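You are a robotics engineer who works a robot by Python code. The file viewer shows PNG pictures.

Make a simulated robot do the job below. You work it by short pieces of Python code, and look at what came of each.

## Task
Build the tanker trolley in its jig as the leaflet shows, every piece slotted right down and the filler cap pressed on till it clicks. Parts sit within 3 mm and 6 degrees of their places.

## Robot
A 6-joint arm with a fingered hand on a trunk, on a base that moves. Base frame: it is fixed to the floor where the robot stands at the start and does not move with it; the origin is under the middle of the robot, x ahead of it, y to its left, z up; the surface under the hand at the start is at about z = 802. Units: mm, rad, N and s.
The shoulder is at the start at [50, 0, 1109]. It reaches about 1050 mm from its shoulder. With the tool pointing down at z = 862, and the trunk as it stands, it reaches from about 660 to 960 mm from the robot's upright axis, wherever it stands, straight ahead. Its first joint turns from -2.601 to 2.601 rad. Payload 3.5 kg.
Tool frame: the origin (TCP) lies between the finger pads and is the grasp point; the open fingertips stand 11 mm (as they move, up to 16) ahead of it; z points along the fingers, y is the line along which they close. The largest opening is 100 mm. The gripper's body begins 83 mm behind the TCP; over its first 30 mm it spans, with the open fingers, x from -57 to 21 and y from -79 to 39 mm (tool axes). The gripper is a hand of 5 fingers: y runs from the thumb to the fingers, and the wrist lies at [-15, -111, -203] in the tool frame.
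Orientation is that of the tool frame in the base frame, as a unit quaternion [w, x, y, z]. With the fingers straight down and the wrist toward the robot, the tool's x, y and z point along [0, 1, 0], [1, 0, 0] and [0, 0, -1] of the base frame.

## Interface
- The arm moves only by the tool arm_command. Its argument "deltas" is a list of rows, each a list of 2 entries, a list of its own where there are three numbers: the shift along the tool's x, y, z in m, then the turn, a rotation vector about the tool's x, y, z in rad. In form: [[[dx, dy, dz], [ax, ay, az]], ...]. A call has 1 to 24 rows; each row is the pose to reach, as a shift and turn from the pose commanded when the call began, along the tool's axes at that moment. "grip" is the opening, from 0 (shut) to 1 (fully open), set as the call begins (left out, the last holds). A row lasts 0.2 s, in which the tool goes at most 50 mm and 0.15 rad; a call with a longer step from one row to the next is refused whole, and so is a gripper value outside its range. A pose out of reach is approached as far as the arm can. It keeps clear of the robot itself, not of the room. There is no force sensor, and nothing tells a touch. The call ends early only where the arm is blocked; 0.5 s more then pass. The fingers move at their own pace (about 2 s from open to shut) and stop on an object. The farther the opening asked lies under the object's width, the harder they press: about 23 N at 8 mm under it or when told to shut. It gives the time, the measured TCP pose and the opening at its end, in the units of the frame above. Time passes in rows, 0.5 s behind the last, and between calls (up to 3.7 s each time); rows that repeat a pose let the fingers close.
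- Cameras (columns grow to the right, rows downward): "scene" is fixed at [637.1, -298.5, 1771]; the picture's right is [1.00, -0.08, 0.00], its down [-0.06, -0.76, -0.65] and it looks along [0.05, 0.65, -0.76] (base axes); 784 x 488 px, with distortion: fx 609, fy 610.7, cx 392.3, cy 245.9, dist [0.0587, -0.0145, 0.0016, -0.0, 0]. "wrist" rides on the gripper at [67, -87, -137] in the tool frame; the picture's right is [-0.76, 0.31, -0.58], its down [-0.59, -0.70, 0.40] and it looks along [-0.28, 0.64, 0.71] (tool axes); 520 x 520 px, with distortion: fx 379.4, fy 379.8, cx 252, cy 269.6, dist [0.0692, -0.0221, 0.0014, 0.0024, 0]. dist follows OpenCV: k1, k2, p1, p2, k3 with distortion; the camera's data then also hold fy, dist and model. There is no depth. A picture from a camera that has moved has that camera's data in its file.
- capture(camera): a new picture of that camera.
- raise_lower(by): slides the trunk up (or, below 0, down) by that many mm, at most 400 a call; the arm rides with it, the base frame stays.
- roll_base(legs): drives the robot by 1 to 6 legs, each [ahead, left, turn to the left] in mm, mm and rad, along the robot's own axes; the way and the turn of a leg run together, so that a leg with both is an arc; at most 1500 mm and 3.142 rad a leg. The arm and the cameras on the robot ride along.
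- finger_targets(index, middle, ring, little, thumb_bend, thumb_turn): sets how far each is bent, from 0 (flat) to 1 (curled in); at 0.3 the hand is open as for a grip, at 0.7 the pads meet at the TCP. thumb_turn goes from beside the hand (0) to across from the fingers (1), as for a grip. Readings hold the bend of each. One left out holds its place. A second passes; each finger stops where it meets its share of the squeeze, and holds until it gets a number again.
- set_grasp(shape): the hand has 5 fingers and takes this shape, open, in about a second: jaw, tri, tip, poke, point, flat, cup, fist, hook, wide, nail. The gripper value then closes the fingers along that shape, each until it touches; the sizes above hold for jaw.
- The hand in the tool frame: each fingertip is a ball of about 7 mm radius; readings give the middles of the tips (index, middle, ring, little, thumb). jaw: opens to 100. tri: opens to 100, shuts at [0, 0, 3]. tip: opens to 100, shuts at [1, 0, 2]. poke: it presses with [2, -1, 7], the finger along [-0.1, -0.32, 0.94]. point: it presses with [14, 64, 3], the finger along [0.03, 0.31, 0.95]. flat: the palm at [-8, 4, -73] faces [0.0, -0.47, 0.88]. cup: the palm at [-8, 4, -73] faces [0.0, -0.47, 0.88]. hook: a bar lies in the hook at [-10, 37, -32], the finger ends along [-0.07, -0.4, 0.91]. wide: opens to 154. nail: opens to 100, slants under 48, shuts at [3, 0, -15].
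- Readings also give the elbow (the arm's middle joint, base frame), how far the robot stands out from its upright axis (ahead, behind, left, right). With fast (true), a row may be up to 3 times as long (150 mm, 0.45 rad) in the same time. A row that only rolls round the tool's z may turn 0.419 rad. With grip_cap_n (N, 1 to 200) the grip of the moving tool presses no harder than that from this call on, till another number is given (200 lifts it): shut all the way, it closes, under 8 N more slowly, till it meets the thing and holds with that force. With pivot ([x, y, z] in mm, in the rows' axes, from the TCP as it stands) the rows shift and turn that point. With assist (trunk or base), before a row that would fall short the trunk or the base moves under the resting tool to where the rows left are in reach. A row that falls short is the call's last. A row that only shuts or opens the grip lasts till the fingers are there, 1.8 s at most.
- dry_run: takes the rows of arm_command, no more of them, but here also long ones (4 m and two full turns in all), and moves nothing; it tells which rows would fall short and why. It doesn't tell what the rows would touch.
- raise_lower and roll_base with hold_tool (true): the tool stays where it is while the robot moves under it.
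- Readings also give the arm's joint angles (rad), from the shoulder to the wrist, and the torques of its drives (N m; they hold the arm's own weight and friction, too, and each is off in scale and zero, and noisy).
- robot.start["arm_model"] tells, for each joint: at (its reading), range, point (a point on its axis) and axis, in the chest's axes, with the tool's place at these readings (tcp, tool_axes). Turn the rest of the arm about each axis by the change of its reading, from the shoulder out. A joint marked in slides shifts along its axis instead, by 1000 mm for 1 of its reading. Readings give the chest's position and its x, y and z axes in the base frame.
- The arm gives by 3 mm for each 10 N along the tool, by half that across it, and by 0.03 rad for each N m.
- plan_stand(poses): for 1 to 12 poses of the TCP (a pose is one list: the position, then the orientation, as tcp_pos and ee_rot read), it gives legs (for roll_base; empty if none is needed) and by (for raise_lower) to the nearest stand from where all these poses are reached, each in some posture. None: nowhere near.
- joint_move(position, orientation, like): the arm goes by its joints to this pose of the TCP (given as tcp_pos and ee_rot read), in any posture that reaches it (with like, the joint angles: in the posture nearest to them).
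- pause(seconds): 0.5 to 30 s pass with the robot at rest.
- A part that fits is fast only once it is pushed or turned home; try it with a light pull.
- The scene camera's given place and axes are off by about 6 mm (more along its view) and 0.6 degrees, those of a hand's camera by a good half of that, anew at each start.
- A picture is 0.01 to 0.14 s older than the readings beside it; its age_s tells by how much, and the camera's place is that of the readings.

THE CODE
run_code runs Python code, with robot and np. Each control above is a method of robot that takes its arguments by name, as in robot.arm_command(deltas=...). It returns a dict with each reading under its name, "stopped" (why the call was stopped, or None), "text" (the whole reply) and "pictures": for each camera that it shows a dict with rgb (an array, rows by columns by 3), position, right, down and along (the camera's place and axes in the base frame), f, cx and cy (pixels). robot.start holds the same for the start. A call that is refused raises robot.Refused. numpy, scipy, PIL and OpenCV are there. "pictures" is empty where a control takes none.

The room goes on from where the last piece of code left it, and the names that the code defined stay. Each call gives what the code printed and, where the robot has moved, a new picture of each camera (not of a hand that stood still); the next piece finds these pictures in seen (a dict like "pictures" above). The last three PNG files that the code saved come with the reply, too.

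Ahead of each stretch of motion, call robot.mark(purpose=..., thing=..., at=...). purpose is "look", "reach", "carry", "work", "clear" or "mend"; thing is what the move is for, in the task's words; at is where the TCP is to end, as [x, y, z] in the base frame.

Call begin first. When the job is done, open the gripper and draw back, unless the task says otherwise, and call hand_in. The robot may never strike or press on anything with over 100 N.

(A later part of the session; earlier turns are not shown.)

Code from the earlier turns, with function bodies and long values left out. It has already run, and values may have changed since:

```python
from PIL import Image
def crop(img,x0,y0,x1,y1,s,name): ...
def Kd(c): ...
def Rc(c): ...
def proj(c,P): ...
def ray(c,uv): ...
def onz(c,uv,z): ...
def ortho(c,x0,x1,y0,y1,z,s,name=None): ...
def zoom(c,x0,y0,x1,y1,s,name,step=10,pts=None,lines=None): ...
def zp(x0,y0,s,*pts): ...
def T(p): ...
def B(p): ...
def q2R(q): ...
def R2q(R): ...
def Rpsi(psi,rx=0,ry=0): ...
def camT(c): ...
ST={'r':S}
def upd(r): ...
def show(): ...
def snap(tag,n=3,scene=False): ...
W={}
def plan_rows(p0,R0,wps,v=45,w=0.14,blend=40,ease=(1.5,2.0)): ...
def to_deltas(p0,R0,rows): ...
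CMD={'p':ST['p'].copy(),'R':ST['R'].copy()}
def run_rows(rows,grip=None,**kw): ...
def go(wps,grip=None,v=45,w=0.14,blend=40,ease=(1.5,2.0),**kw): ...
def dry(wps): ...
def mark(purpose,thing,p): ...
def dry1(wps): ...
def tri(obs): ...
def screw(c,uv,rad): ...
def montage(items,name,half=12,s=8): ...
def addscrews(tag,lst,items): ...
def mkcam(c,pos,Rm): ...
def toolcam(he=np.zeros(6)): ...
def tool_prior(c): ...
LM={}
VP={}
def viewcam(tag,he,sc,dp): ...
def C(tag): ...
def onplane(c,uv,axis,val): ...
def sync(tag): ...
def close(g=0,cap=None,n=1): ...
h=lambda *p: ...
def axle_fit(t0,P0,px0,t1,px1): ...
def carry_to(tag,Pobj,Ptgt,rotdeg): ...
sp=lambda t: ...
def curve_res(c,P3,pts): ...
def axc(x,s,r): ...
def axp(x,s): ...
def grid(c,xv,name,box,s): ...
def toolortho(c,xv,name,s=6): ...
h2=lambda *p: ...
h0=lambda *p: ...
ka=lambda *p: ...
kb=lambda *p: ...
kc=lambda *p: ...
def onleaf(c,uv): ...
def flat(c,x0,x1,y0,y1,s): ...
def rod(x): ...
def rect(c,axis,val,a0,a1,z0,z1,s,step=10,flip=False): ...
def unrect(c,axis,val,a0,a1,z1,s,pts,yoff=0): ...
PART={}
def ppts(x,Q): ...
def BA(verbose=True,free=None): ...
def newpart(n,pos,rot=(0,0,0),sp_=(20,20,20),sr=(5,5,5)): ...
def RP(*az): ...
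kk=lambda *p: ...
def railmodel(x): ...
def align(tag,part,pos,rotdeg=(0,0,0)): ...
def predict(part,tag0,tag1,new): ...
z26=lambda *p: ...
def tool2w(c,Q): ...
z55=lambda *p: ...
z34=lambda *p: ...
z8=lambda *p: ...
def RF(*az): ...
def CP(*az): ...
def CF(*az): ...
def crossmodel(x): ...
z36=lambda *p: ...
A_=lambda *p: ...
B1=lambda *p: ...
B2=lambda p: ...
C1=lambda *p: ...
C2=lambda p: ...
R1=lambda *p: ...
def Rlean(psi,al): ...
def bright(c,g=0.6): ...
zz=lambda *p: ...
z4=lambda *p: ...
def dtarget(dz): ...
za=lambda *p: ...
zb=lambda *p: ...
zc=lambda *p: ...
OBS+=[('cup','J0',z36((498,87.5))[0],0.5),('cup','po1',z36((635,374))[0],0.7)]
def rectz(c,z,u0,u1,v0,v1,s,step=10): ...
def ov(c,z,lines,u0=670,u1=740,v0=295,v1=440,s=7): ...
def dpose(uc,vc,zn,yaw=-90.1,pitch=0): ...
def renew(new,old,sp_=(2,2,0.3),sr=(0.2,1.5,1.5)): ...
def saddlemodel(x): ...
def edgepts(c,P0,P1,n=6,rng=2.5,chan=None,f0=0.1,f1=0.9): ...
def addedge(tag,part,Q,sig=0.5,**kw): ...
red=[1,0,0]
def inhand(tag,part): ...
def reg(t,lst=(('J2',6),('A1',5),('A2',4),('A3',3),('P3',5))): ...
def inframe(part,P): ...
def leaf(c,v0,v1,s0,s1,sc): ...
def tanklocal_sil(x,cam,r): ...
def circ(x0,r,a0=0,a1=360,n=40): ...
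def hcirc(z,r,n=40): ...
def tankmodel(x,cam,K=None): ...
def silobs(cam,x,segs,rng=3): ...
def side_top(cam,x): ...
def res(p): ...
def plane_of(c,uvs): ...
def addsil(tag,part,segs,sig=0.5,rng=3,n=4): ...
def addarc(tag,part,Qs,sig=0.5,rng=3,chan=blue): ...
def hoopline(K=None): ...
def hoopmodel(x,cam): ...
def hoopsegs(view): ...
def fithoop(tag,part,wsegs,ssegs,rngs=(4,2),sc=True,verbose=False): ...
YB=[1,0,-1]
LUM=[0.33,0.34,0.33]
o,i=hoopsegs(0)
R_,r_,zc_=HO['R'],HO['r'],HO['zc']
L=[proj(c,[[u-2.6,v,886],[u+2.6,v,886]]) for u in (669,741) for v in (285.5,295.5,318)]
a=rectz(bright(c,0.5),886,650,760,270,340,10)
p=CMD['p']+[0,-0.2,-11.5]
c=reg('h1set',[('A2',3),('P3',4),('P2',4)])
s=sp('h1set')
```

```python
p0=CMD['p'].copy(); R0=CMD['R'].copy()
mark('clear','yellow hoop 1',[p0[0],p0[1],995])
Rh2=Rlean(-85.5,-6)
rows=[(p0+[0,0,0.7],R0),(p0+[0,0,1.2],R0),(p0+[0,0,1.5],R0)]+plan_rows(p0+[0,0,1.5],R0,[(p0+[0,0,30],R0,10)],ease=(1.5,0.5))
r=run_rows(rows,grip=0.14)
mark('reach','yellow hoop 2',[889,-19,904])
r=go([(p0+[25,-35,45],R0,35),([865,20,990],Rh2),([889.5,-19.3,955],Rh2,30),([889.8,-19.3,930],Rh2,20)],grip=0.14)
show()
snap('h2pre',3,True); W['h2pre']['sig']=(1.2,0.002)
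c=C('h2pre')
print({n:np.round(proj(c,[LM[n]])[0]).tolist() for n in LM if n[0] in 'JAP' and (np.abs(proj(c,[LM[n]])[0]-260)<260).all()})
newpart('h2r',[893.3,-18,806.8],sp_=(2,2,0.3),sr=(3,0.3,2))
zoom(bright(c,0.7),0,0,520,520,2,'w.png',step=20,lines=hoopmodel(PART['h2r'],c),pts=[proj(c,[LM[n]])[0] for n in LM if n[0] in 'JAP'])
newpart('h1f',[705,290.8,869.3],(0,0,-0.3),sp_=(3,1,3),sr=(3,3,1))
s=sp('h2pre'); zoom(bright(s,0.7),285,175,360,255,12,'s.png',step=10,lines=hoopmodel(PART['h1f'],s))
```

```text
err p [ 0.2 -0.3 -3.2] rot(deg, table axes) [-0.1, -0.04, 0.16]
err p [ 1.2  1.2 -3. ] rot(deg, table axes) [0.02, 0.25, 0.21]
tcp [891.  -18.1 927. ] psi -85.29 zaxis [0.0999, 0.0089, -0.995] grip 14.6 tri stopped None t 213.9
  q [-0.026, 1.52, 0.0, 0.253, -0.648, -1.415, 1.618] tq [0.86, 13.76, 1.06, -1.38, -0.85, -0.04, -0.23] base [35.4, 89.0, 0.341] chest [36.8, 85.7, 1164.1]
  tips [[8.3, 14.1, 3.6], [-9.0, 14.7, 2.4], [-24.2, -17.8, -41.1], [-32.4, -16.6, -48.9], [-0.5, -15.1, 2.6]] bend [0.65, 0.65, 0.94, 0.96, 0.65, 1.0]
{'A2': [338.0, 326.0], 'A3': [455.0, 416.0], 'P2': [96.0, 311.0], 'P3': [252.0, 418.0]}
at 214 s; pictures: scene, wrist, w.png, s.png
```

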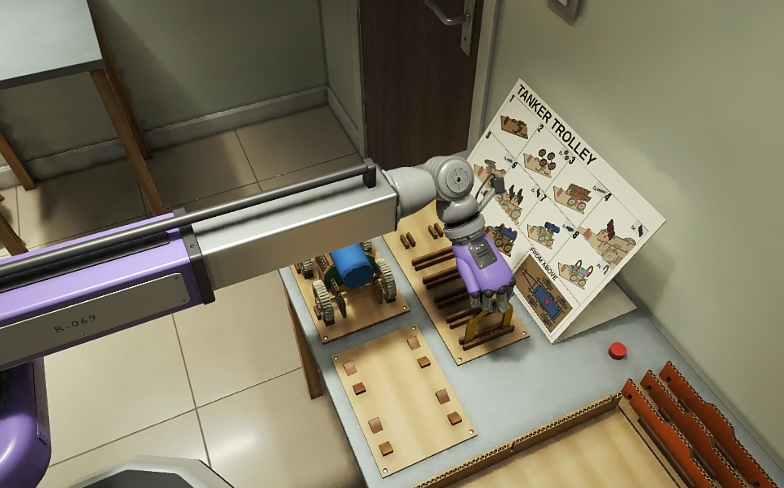

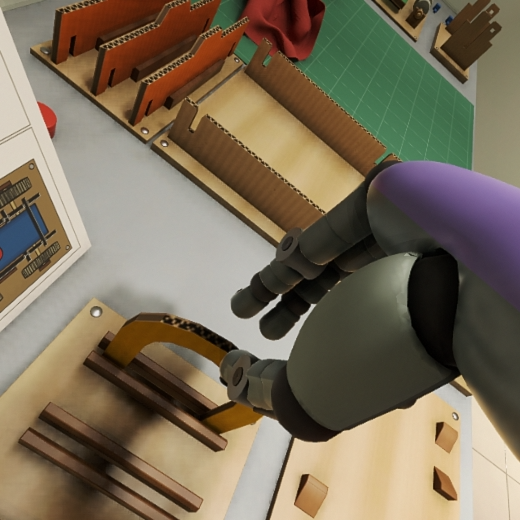

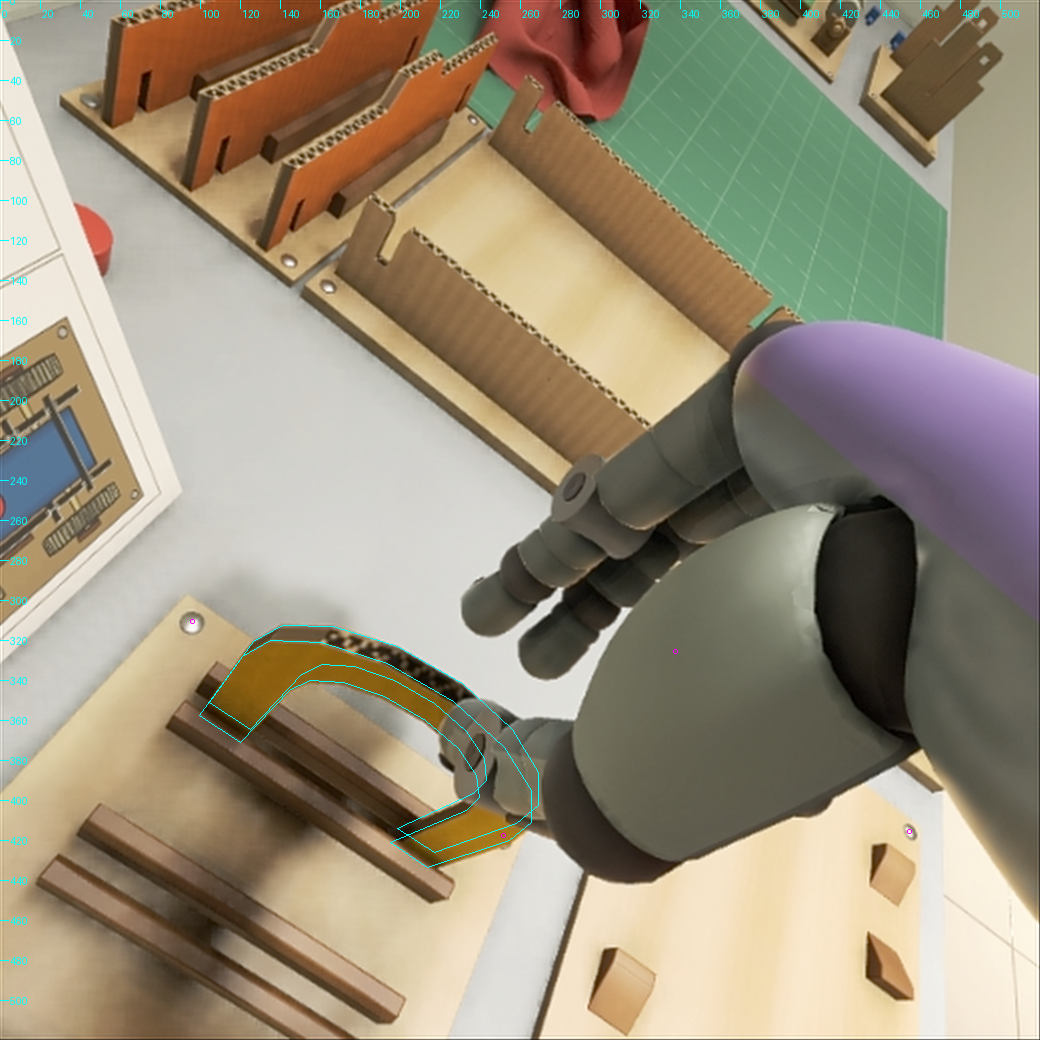

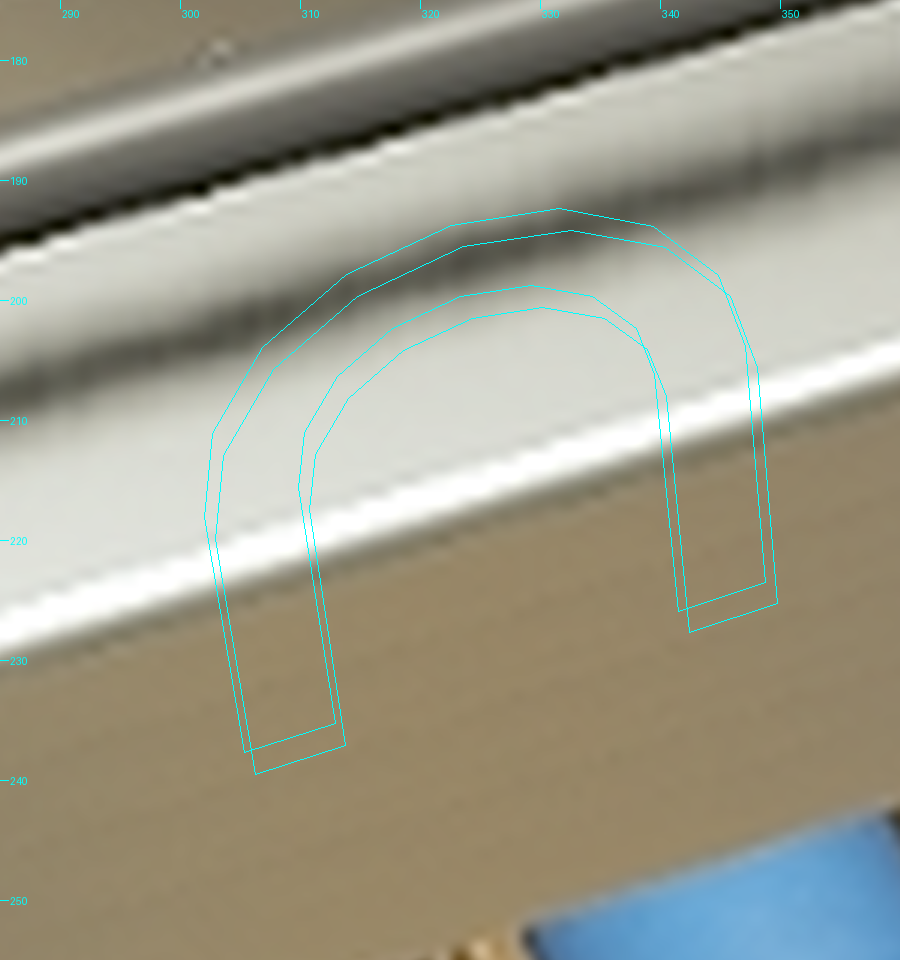

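```python
c=reg('h2pre',[('P2',5),('A3',4)]); print(c['tp'],ST['p']-c['tp'])
ws=[(CF((r_,28),(r_,zc_)),LUM),(CF(i[1],i[2]),LUM),(CF(i[2],i[3]),LUM),(CF(o[1],o[2]),YB),(CP(o[1],o[2]),LUM),(CF((R_,28),(R_,zc_)),LUM),(CF((-R_,20),(-R_,55)),LUM),(CF((-r_,25),(-r_,55)),YB)]
ss=[(CP((R_,25),(R_,zc_)),LUM),(CP((-r_,25),(-r_,zc_)),YB)]
fithoop('h2pre','h2r',ws,ss,rngs=(3,1.5))
top=ppts(PART['h2r'],[[0,0,94]])[0]; print(top)
d=np.array([top[0]-4.2,top[1]-0.8,904.0])-c['tp']; print(d)
assert np.abs(d[:2]).max()<3
p=CMD['p']+d
r=go([(p,Rh2,10)],ease=(1,2))
r=close(0,9,5); show()
snap('h2grip',3,True); W['h2grip']['sig']=(1.2,0.002)
c=reg('h2grip',[('P2',5),('A3',4)]); print(c['tp'],ST['p']-c['tp'])
renew('h2g','h2r',sp_=(2,2,0.5),sr=(4,1,4))
zoom(bright(c,0.6),70,260,330,460,5,'w.png',step=10,lines=hoopmodel(PART['h2g'],c))
s=sp('h2grip'); zoom(s,440,270,530,355,11,'s.png',step=10,lines=hoopmodel(PART['h2g'],s))
```

```text
screws ['P2', 'A3']
cost 0.8
views {'h2pre': [0.3, -0.6, -0.2]}
[890.3 -19.  926.9] [0.8 0.9 0.1]
S:h2pre h2r [-0.1, 0.0, -0.2, -0.2]
S:h2pre h2r [0.1, -0.0, -0.5, -0.3]
h2pre h2r [0.6, 0.1, 0.6, 0.6]
h2pre h2r [0.5, 0.4, 0.4, 0.4]
h2pre h2r [0.2, 0.4, 0.2, 0.3]
h2pre h2r [-0.1, -0.3, -0.3, -0.1]
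h2pre h2r [-0.5, -0.6, -0.6, -0.8]
h2pre h2r [-0.3, -0.1, -0.2, -0.1]
h2pre h2r [-0.1, -0.0, 0.1, -0.1]
h2pre h2r [-0.3, -0.3, -0.2, -0.2]
cost 9.8
views {}
h2r [894.  -17.3 806.9] [0.28, 0.01, -0.65] sd [0.2 0.4 0.3] [0.4, 0.26, 0.24]
[894.  -17.7 900.9]
[ -0.4   0.5 -22.9]
err p [ 0.3 -0.1 -1.7] rot(deg, table axes) [0.02, 0.25, 0.21]
err p [ 0.4 -0.2 -1.5] rot(deg, table axes) [0.02, 0.25, 0.21]
tcp [889.8 -18.9 905.6] psi -85.29 zaxis [0.0999, 0.0089, -0.995] grip 3.4 tri stopped None t 217.0
  q [-0.028, 1.489, 0.0, 0.253, -0.651, -1.391, 1.639] tq [1.23, 13.3, 1.32, -1.66, -0.8, 0.04, -0.2] base [35.4, 89.0, 0.341] chest [36.8, 85.7, 1164.1]
  tips [[8.5, 10.1, 2.5], [-7.4, 8.2, 4.6], [-22.5, -20.8, -52.1], [-32.5, -17.6, -61.3], [-0.5, -7.6, 2.2]] bend [0.67, 0.69, 1.0, 1.0, 0.71, 1.0]
screws ['P2', 'A3']
cost 0.5
views {'h2grip': [-0.0, 0.3, -0.4]}
[888.5 -18.1 905.1] [ 1.3 -0.8  0.5]
at 217 s; pictures: scene, wrist, w.png, s.png
```

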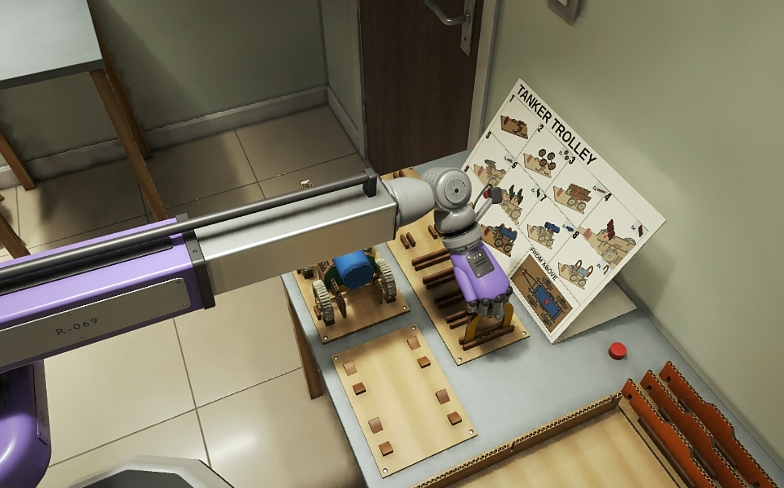

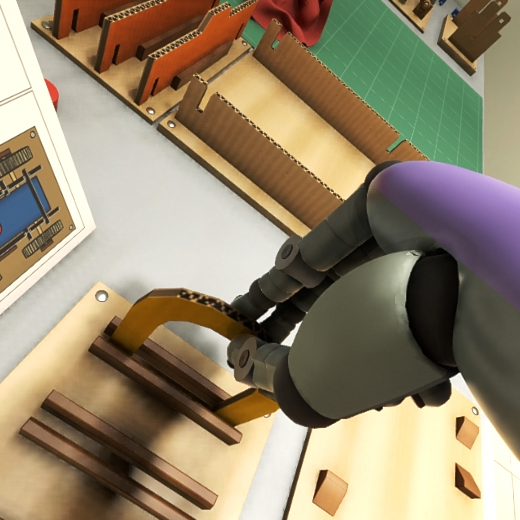

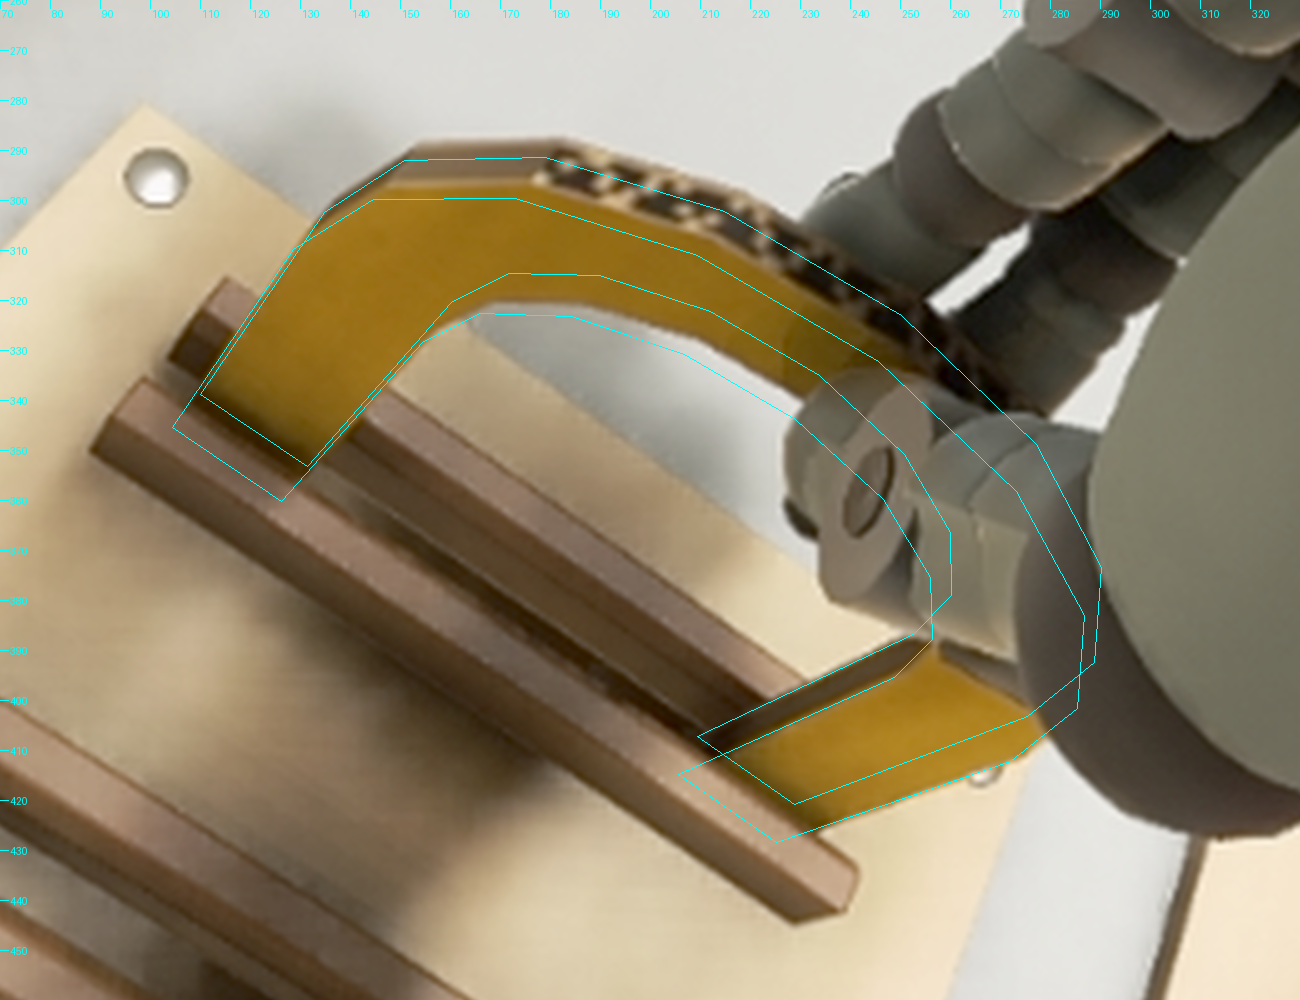

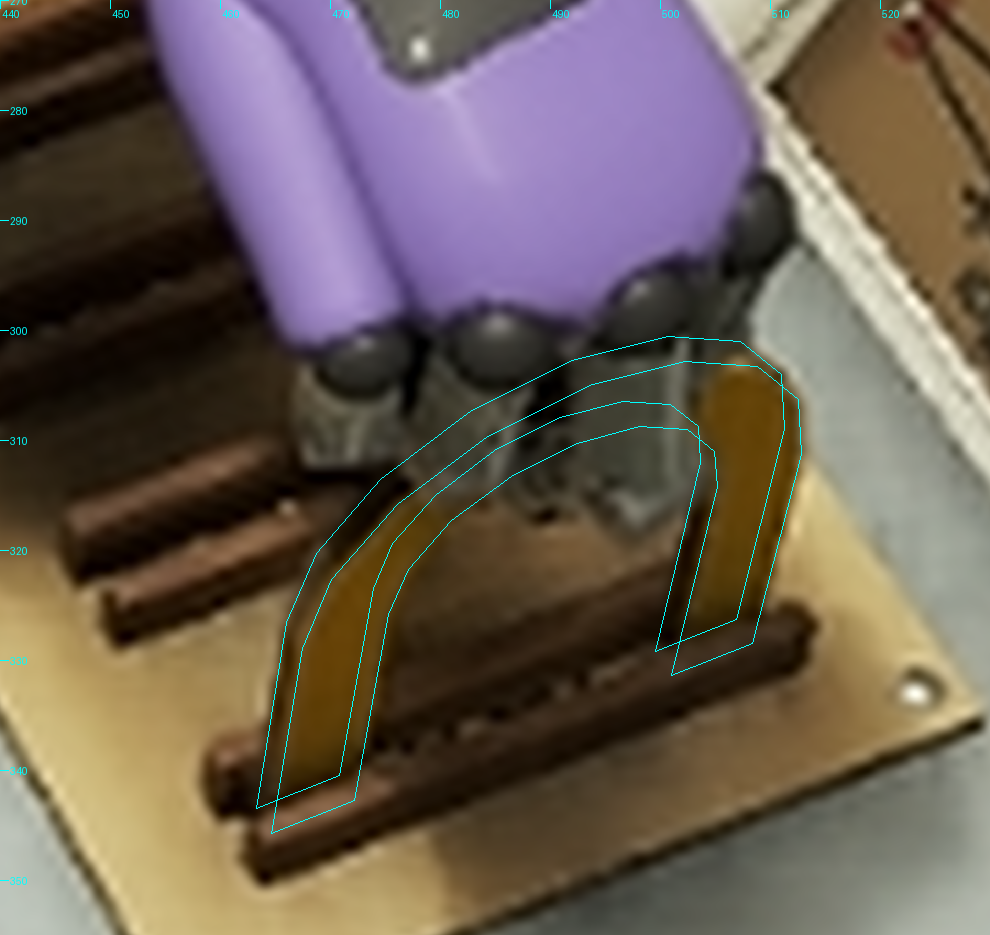

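```python
PART['h2g'][:3]+=[0,-0.5,0]; PART['h2g'][3]=np.radians(1.0)
fithoop('h2grip','h2g',ws,ss); print(inhand('h2grip','h2g'))
p0=CMD['p'].copy()
mark('carry','yellow hoop 2',[700,135,967])
r=go([(p0+[0,0,16],Rh2,7),(p0+[-3,3,90],Rh2,35),([835,25,1064],Rh2,40),([735,113,1070],Rh2,40),([699.5,134.8,1066],Rh2,25),([699.5,134.8,1046],Rh2,14)],ease=(1,2))
show()
snap('h2over',3,True); W['h2over']['sig']=(1.2,0.002)
c=C('h2over')
print({n:np.round(proj(c,[LM[n]])[0]).tolist() for n in LM if n[0] in 'JAP' and (np.abs(proj(c,[LM[n]])[0]-260)<260).all()})
predict('h2g','h2grip','h2over','h2o'); print(PART['h2o'][:3])
zoom(bright(c,0.7),0,0,520,520,2,'w.png',step=20,lines=hoopmodel(PART['h2o'],c),pts=[proj(c,[LM[n]])[0] for n in LM if n[0] in 'JAP'])
s=sp('h2over'); zoom(s,290,180,410,320,8,'s.png',step=10,lines=hoopmodel(PART['h2o'],s))
```

```text
S:h2grip h2g [-0.2, 0.0, -0.1, -0.3]
S:h2grip h2g [0.1, 0.0, 0.0, -0.1]
h2grip h2g [0.7, 0.5, 0.6, 0.6]
h2grip h2g [0.4, 0.4, 0.3, 0.7]
h2grip h2g [0.6, 0.2, 0.3, 0.2]
h2grip h2g [-0.2, -0.2, -0.3, -0.4]
h2grip h2g [-0.7, -0.9, -0.7, -0.7]
h2grip h2g [-0.7, -0.2, -0.1, -0.1]
h2grip h2g [-0.2, -0.1, 0.2, -0.0]
h2grip h2g [-0.3, -0.2, -0.1, 0.0]
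cost 12.8
views {}
h2g [894.1 -16.7 807.5] [1.61, -0.06, -1.33] sd [0.4 0.5 0.5] [0.53, 0.47, 0.25]
(array([-4.2, -0.9, 97.7]), array([ 1.3,  5.7, -6. ]))
err p [ 0.3  0.1 -1.1] rot(deg, table axes) [0.02, 0.25, 0.21]
tcp [ 699.8  134.9 1044.9] psi -85.29 zaxis [0.0999, 0.0089, -0.995] grip 2.9 tri stopped None t 221.2
  q [-0.309, 1.71, 0.0, 0.096, -0.66, -1.738, 1.728] tq [1.32, 10.03, 1.11, 2.39, -0.85, -0.04, -0.26] base [35.4, 89.0, 0.341] chest [37.0, 87.0, 1165.9]
  tips [[8.1, 11.1, 3.1], [-7.4, 8.2, 4.6], [-23.5, -18.8, -55.2], [-31.7, -17.1, -63.5], [0.3, -7.4, 3.1]] bend [0.67, 0.7, 1.0, 1.0, 0.71, 1.0]
{'A0': [225.0, 390.0], 'A2': [203.0, 191.0], 'A3': [289.0, 259.0], 'J0': [171.0, 472.0], 'J2': [68.0, 339.0], 'J3': [209.0, 433.0], 'P2': [14.0, 145.0], 'P3': [121.0, 222.0], 'A1': [102.0, 306.0]}
[705.  136.7 947.1]
at 221 s; pictures: scene, wrist, w.png, s.png
```

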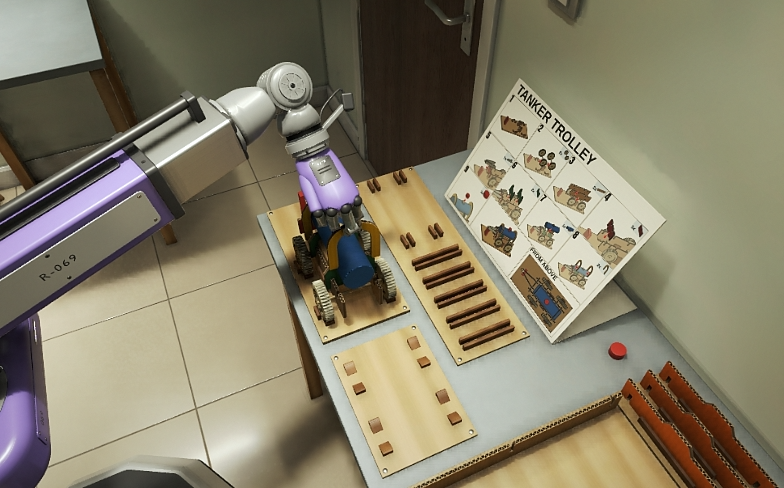

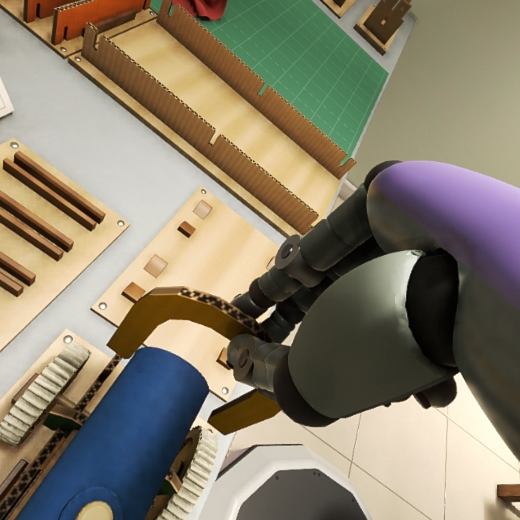

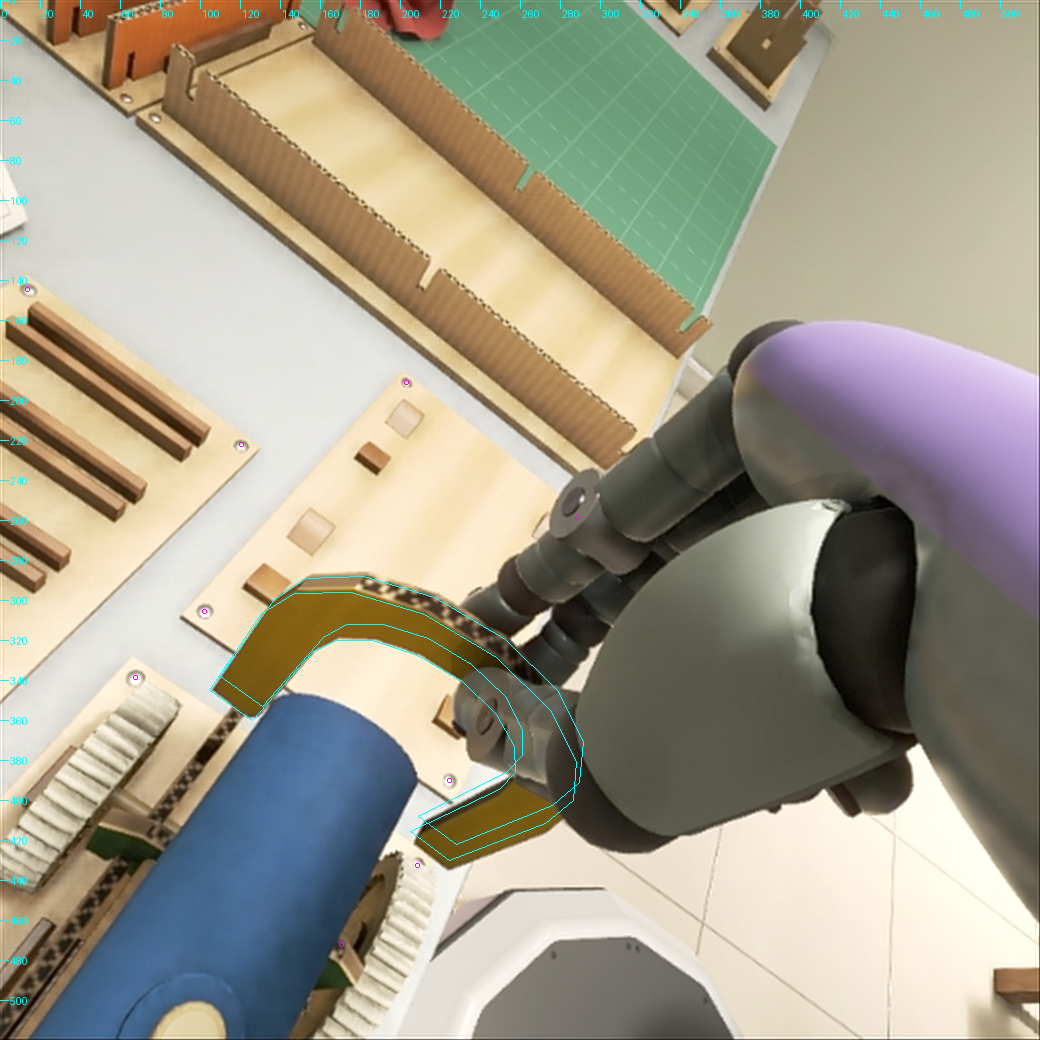

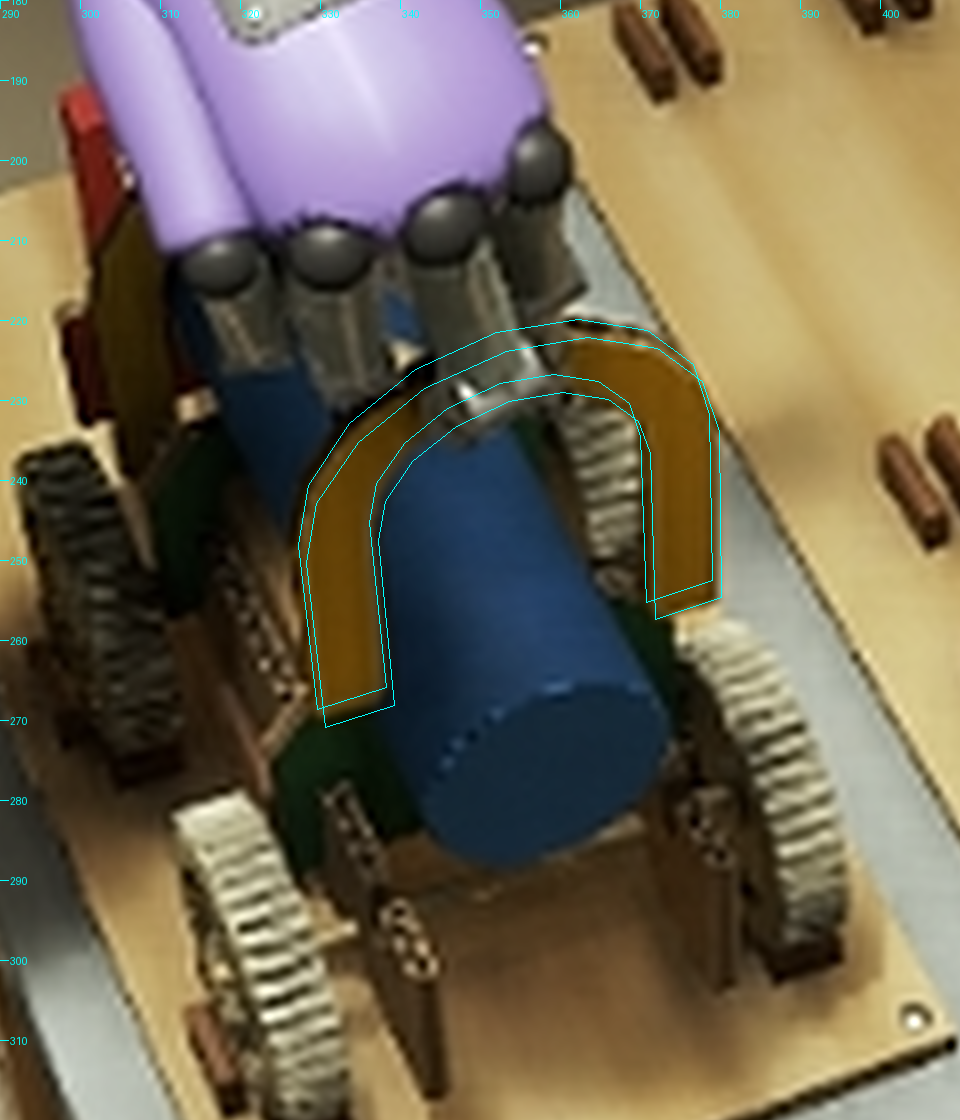

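```python
c=reg('h2over',[('J2',5),('A1',4),('A2',3),('A0',4),('P3',4),('P2',3)]); print(c['tp'],ST['p']-c['tp'])
predict('h2g','h2grip','h2over','h2o'); print(PART['h2o'][:3])
wsO=[(CF((r_,3),(r_,zc_)),LUM),(CF(i[1],i[2]),LUM),(CF(i[2],i[3]),LUM),(CF(o[1],o[2]),YB),(CF((R_,3),(R_,zc_)),LUM),(CF((-R_,3),(-R_,50)),LUM),(CF((-r_,3),(-r_,50)),YB),(CF((r_+3,0),(R_,0)),LUM),(CF((-r_-3,0),(-R_,0)),LUM)]
ssO=[(CP((R_,3),(R_,zc_)),LUM),(CP((-r_,3),(-r_,zc_)),YB),(CP((-R_,20),(-R_,zc_)),YB),(CP((r_+3,0),(R_,0)),LUM),(CP((-r_-3,0),(-R_,0)),red),(CP(o[1],o[2]),YB),(CP(i[6],i[7]),YB)]
PART['h2o'][:3]+=[-1,1,0]
fithoop('h2over','h2o',wsO,ssO,rngs=(4,2,1.5)); print(inhand('h2over','h2o'))
print(ppts(PART['h2o'],[[-35.6,0,0],[35.6,0,0],[0,0,101.7]]))
zoom(bright(c,0.6),60,280,300,480,5,'w.png',step=10,lines=hoopmodel(PART['h2o'],c))
s=sp('h2over'); zoom(bright(s,0.6),315,210,395,315,10,'s.png',step=10,lines=hoopmodel(PART['h2o'],s)+[proj(s,[[u-2.6,v,886],[u+2.6,v,886]]) for u in (668.5,740.3) for v in (129.5,139.5)])
a=rectz(bright(c,0.6),886,640,770,90,190,8); b=rectz(bright(sp('h1over'),0.7),886,640,770,90,190,8); Image.fromarray(np.hstack([a,b])).save('w2.png')
```

```text
screws ['J2', 'A1', 'A2', 'A0', 'P3', 'P2']
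cost 1.5
views {'h2over': [-0.2, 0.2, 0.3]}
[ 699.3  135.5 1045. ] [ 0.5 -0.5 -0.1]
[704.8 136.9 947.3]
S:h2over h2o [-0.1, -0.1, -0.2, -0.4]
S:h2over h2o [-0.0, -0.0, -0.0, -0.1]
S:h2over h2o [-0.0, 0.2, -0.2, -0.2]
S:h2over h2o [-0.1, 0.1, 0.2, 0.2]
S:h2over h2o [-0.7, -0.6, -0.5, -0.5]
S:h2over h2o [0.0, 0.1, 0.1, 0.2]
S:h2over h2o [0.2, 0.3, 0.3, 0.1]
h2over h2o [1.1, -0.2, 0.1, 0.4]
h2over h2o [0.3, 0.3, 0.3, 0.3]
h2over h2o [0.1, 0.2, -0.1, 0.2]
h2over h2o [-0.7, -0.8, -0.9, -1.1]
h2over h2o [-0.6, -0.4, -0.3, -0.1]
h2over h2o [0.0, 0.1, 0.3, 0.6]
h2over h2o [-0.2, -0.2, -0.1, 0.2]
h2over h2o [-0.4, -0.2, -0.1, -0.1]
h2over h2o [-0.1, 0.0, -0.1, -0.1]
cost 19.0
views {}
h2o [704.1 138.2 947.7] [2.26, 0.75, -3.85] sd [0.1 0.1 0.2] [0.13, 0.21, 0.13]
(array([-4.8, -2.3, 97.3]), array([ 1.8,  6.4, -8.6]))
[[ 668.6  140.6  948.2]
 [ 739.6  135.8  947.2]
 [ 705.3  134.1 1049.3]]
at 221 s; pictures: w.png, s.png, w2.png
```

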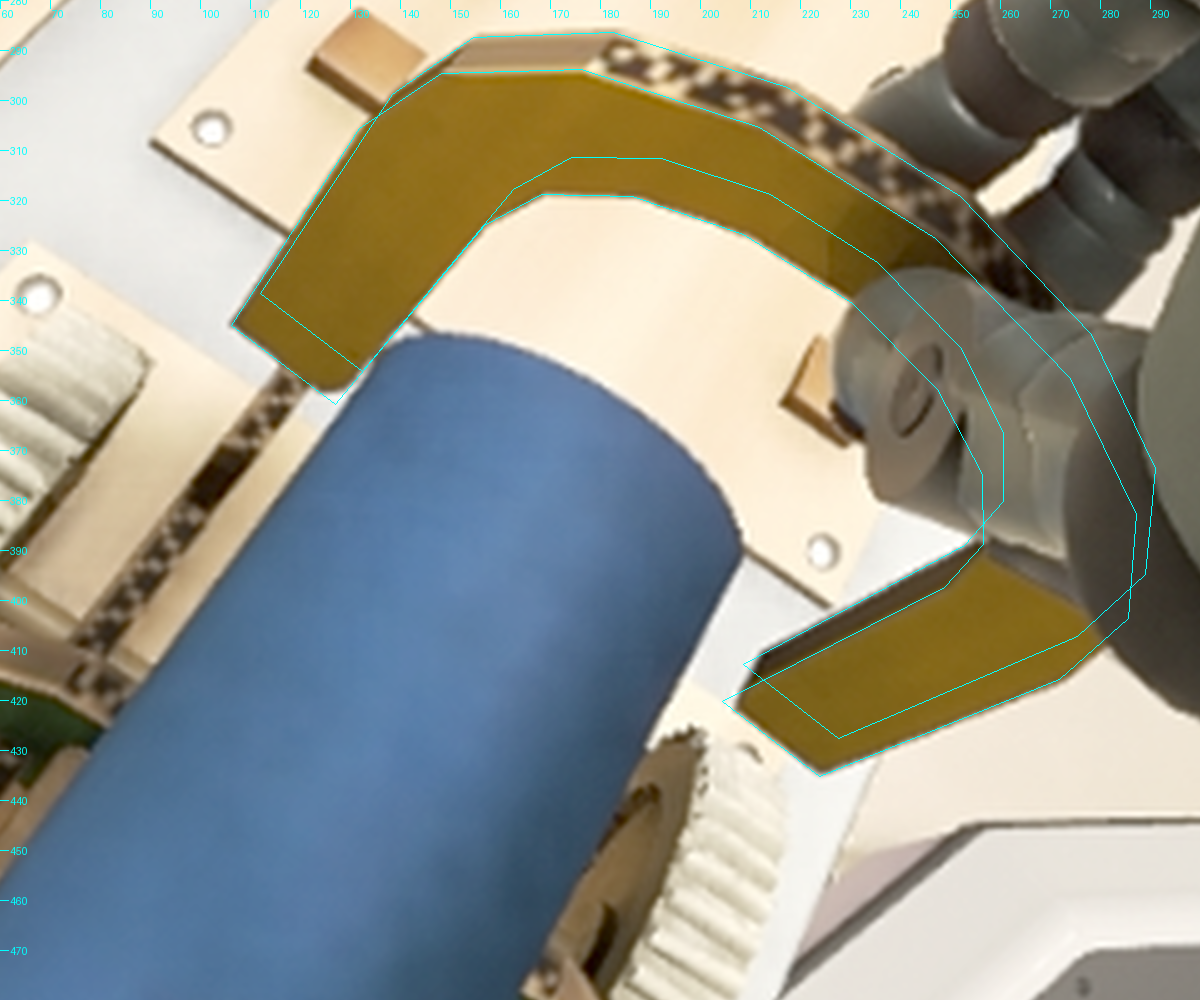

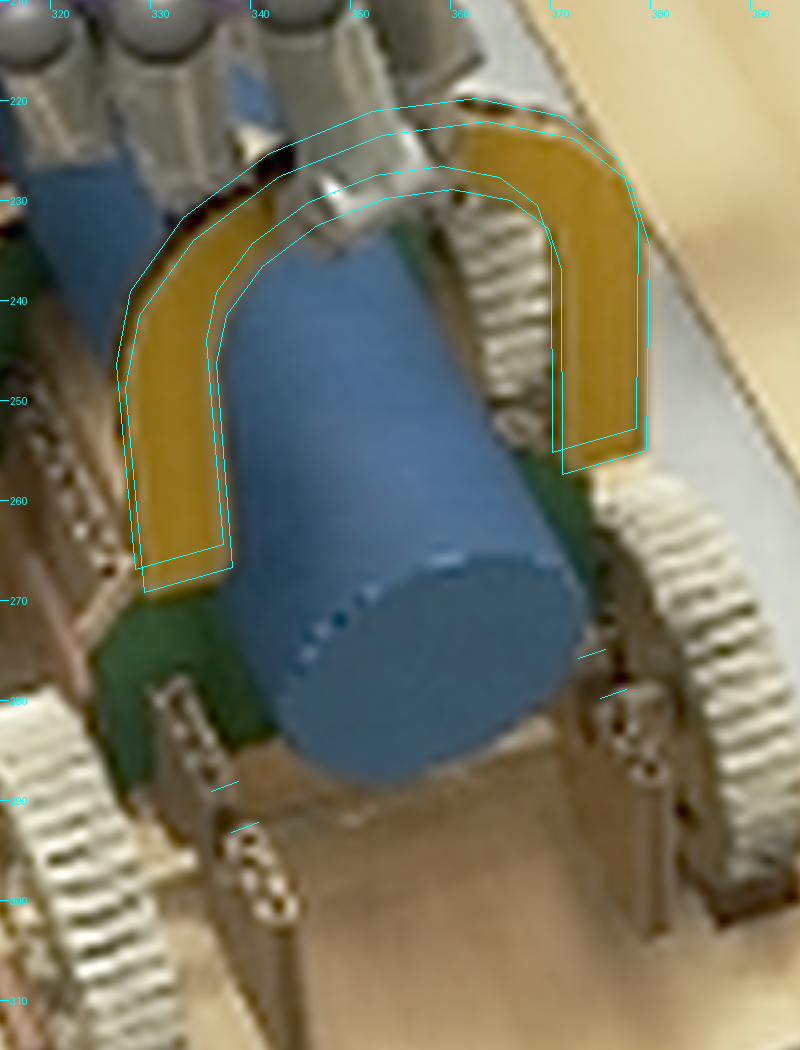

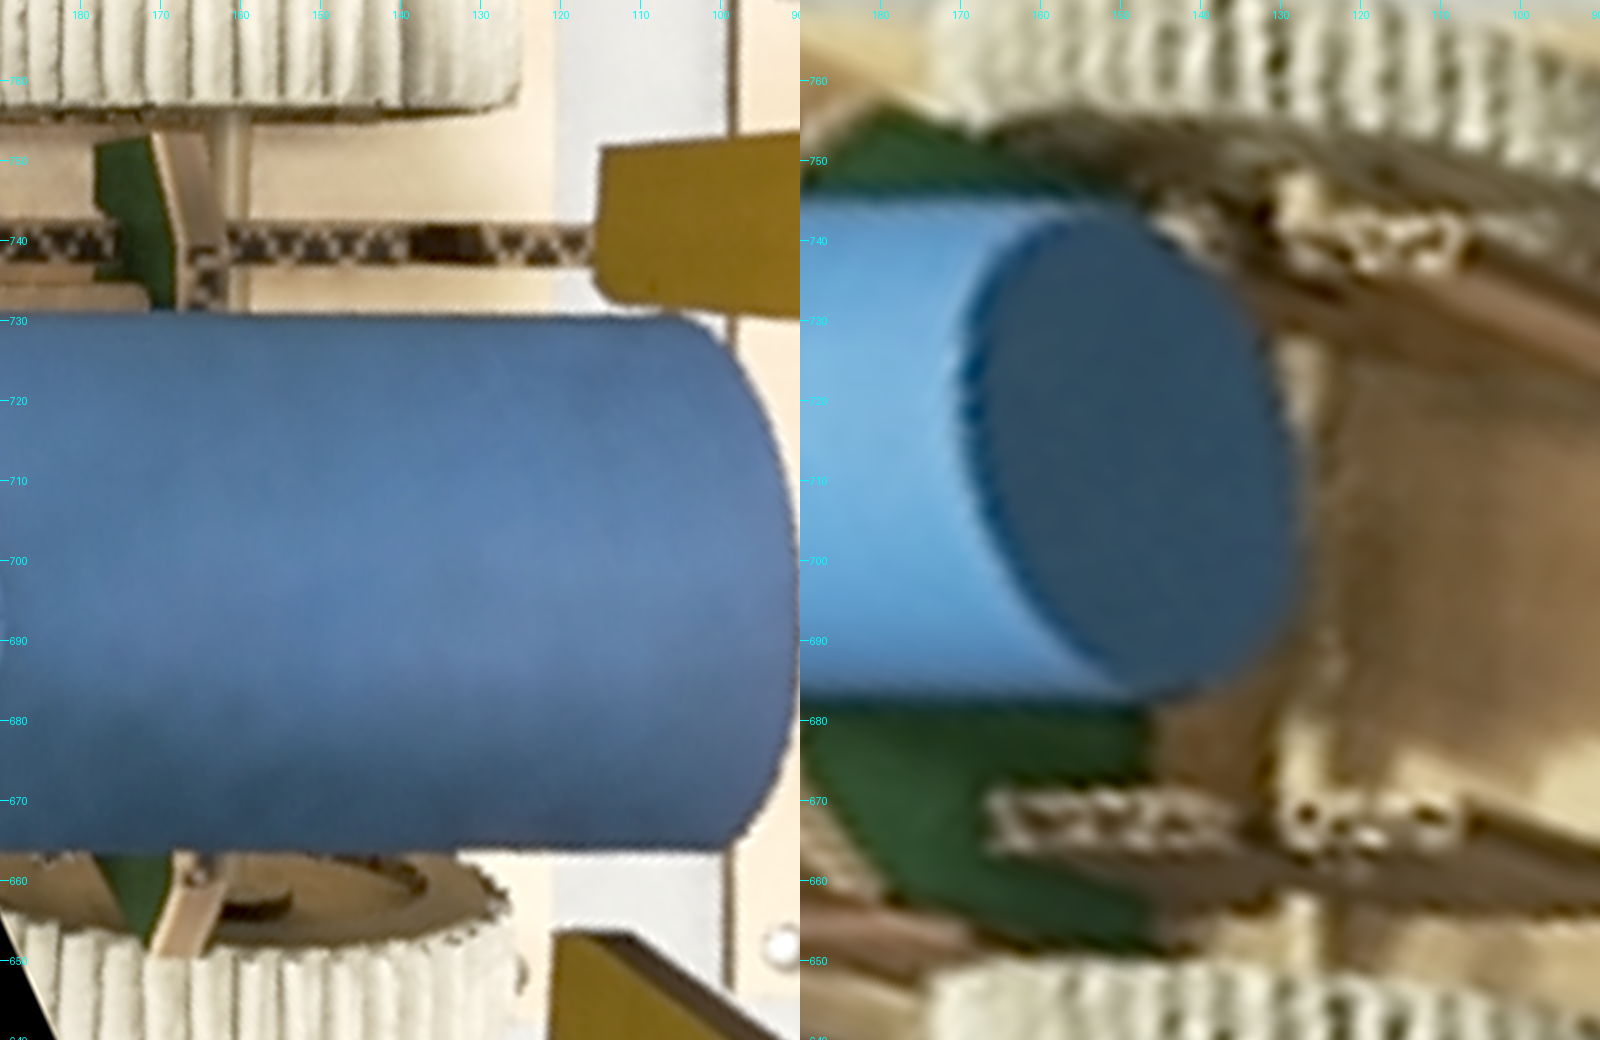

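```python
c=C('h2over')
p,R=align('h2over','h2o',[703.8,134.6,892.0],(0,0,-0.4))
dp=CMD['p']-c['tp']; print(dp)
pc=p+[dp[0],dp[1],1.3]; Rc_=R@c['tR'].T@CMD['R']
r=go([([pc[0],pc[1],CMD['p'][2]-7],Rc_,5),(pc,Rc_,9)],blend=20,ease=(1,2))
show()
snap('h2low',3,True); W['h2low']['sig']=(1.2,0.002)
c=C('h2low')
print({n:np.round(proj(c,[LM[n]])[0]).tolist() for n in LM if n[0] in 'JAP' and (np.abs(proj(c,[LM[n]])[0]-260)<260).all()})
c=reg('h2low',[('J2',5),('A1',4),('A2',3),('P3',4),('P2',3)]); print(c['tp'],ST['p']-c['tp'])
predict('h2o','h2over','h2low','h2l'); print(PART['h2l'][:3],np.degrees(PART['h2l'][3:]))
zoom(bright(c,0.6),60,280,300,480,5,'w.png',step=10,lines=hoopmodel(PART['h2l'],c))
s=sp('h2low'); zoom(bright(s,0.6),315,230,395,315,12,'s.png',step=10,lines=hoopmodel(PART['h2l'],s)+[proj(s,[[u-2.6,v,886],[u+2.6,v,886]]) for u in (667.6,739.6) for v in (129.6,139.6)])
```

```text
[ 0.2 -0.7  1. ]
err p [ 0.8 -0.1 -1.9] rot(deg, table axes) [-0.09, 0.1, 0.06]
tcp [698.8 134.6 988.7] psi -82.00 zaxis [0.1157, -0.0259, -0.9929] grip 2.9 tri stopped None t 223.4
  q [-0.323, 1.604, 0.0, 0.08, -0.695, -1.627, 1.761] tq [1.17, 9.81, 1.11, 0.45, -0.91, -0.07, -0.21] base [35.4, 89.0, 0.341] chest [37.0, 87.0, 1165.9]
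  tips [[8.1, 11.1, 3.1], [-7.4, 8.2, 4.6], [-23.5, -18.8, -55.2], [-31.7, -17.1, -63.5], [0.3, -7.4, 3.1]] bend [0.67, 0.7, 1.0, 1.0, 0.7, 1.0]
{'A0': [249.0, 392.0], 'A2': [226.0, 182.0], 'A3': [315.0, 257.0], 'J2': [78.0, 323.0], 'J3': [232.0, 439.0], 'P2': [31.0, 118.0], 'P3': [140.0, 206.0], 'A1': [117.0, 290.0]}
screws ['J2', 'A1', 'A2', 'P3', 'P2']
h2low {'J2': [1.2, 0.7], 'A2': [-0.1, 0.8]}
cost 7.5
views {'h2low': [-1.7, 0.5, 0.7]}
[696.3 135.3 989.6] [ 2.5 -0.7 -0.9]
[702.6 134.4 892.4] [-0.  -0.2 -0.5]
at 223 s; pictures: scene, wrist, w.png, s.png
```

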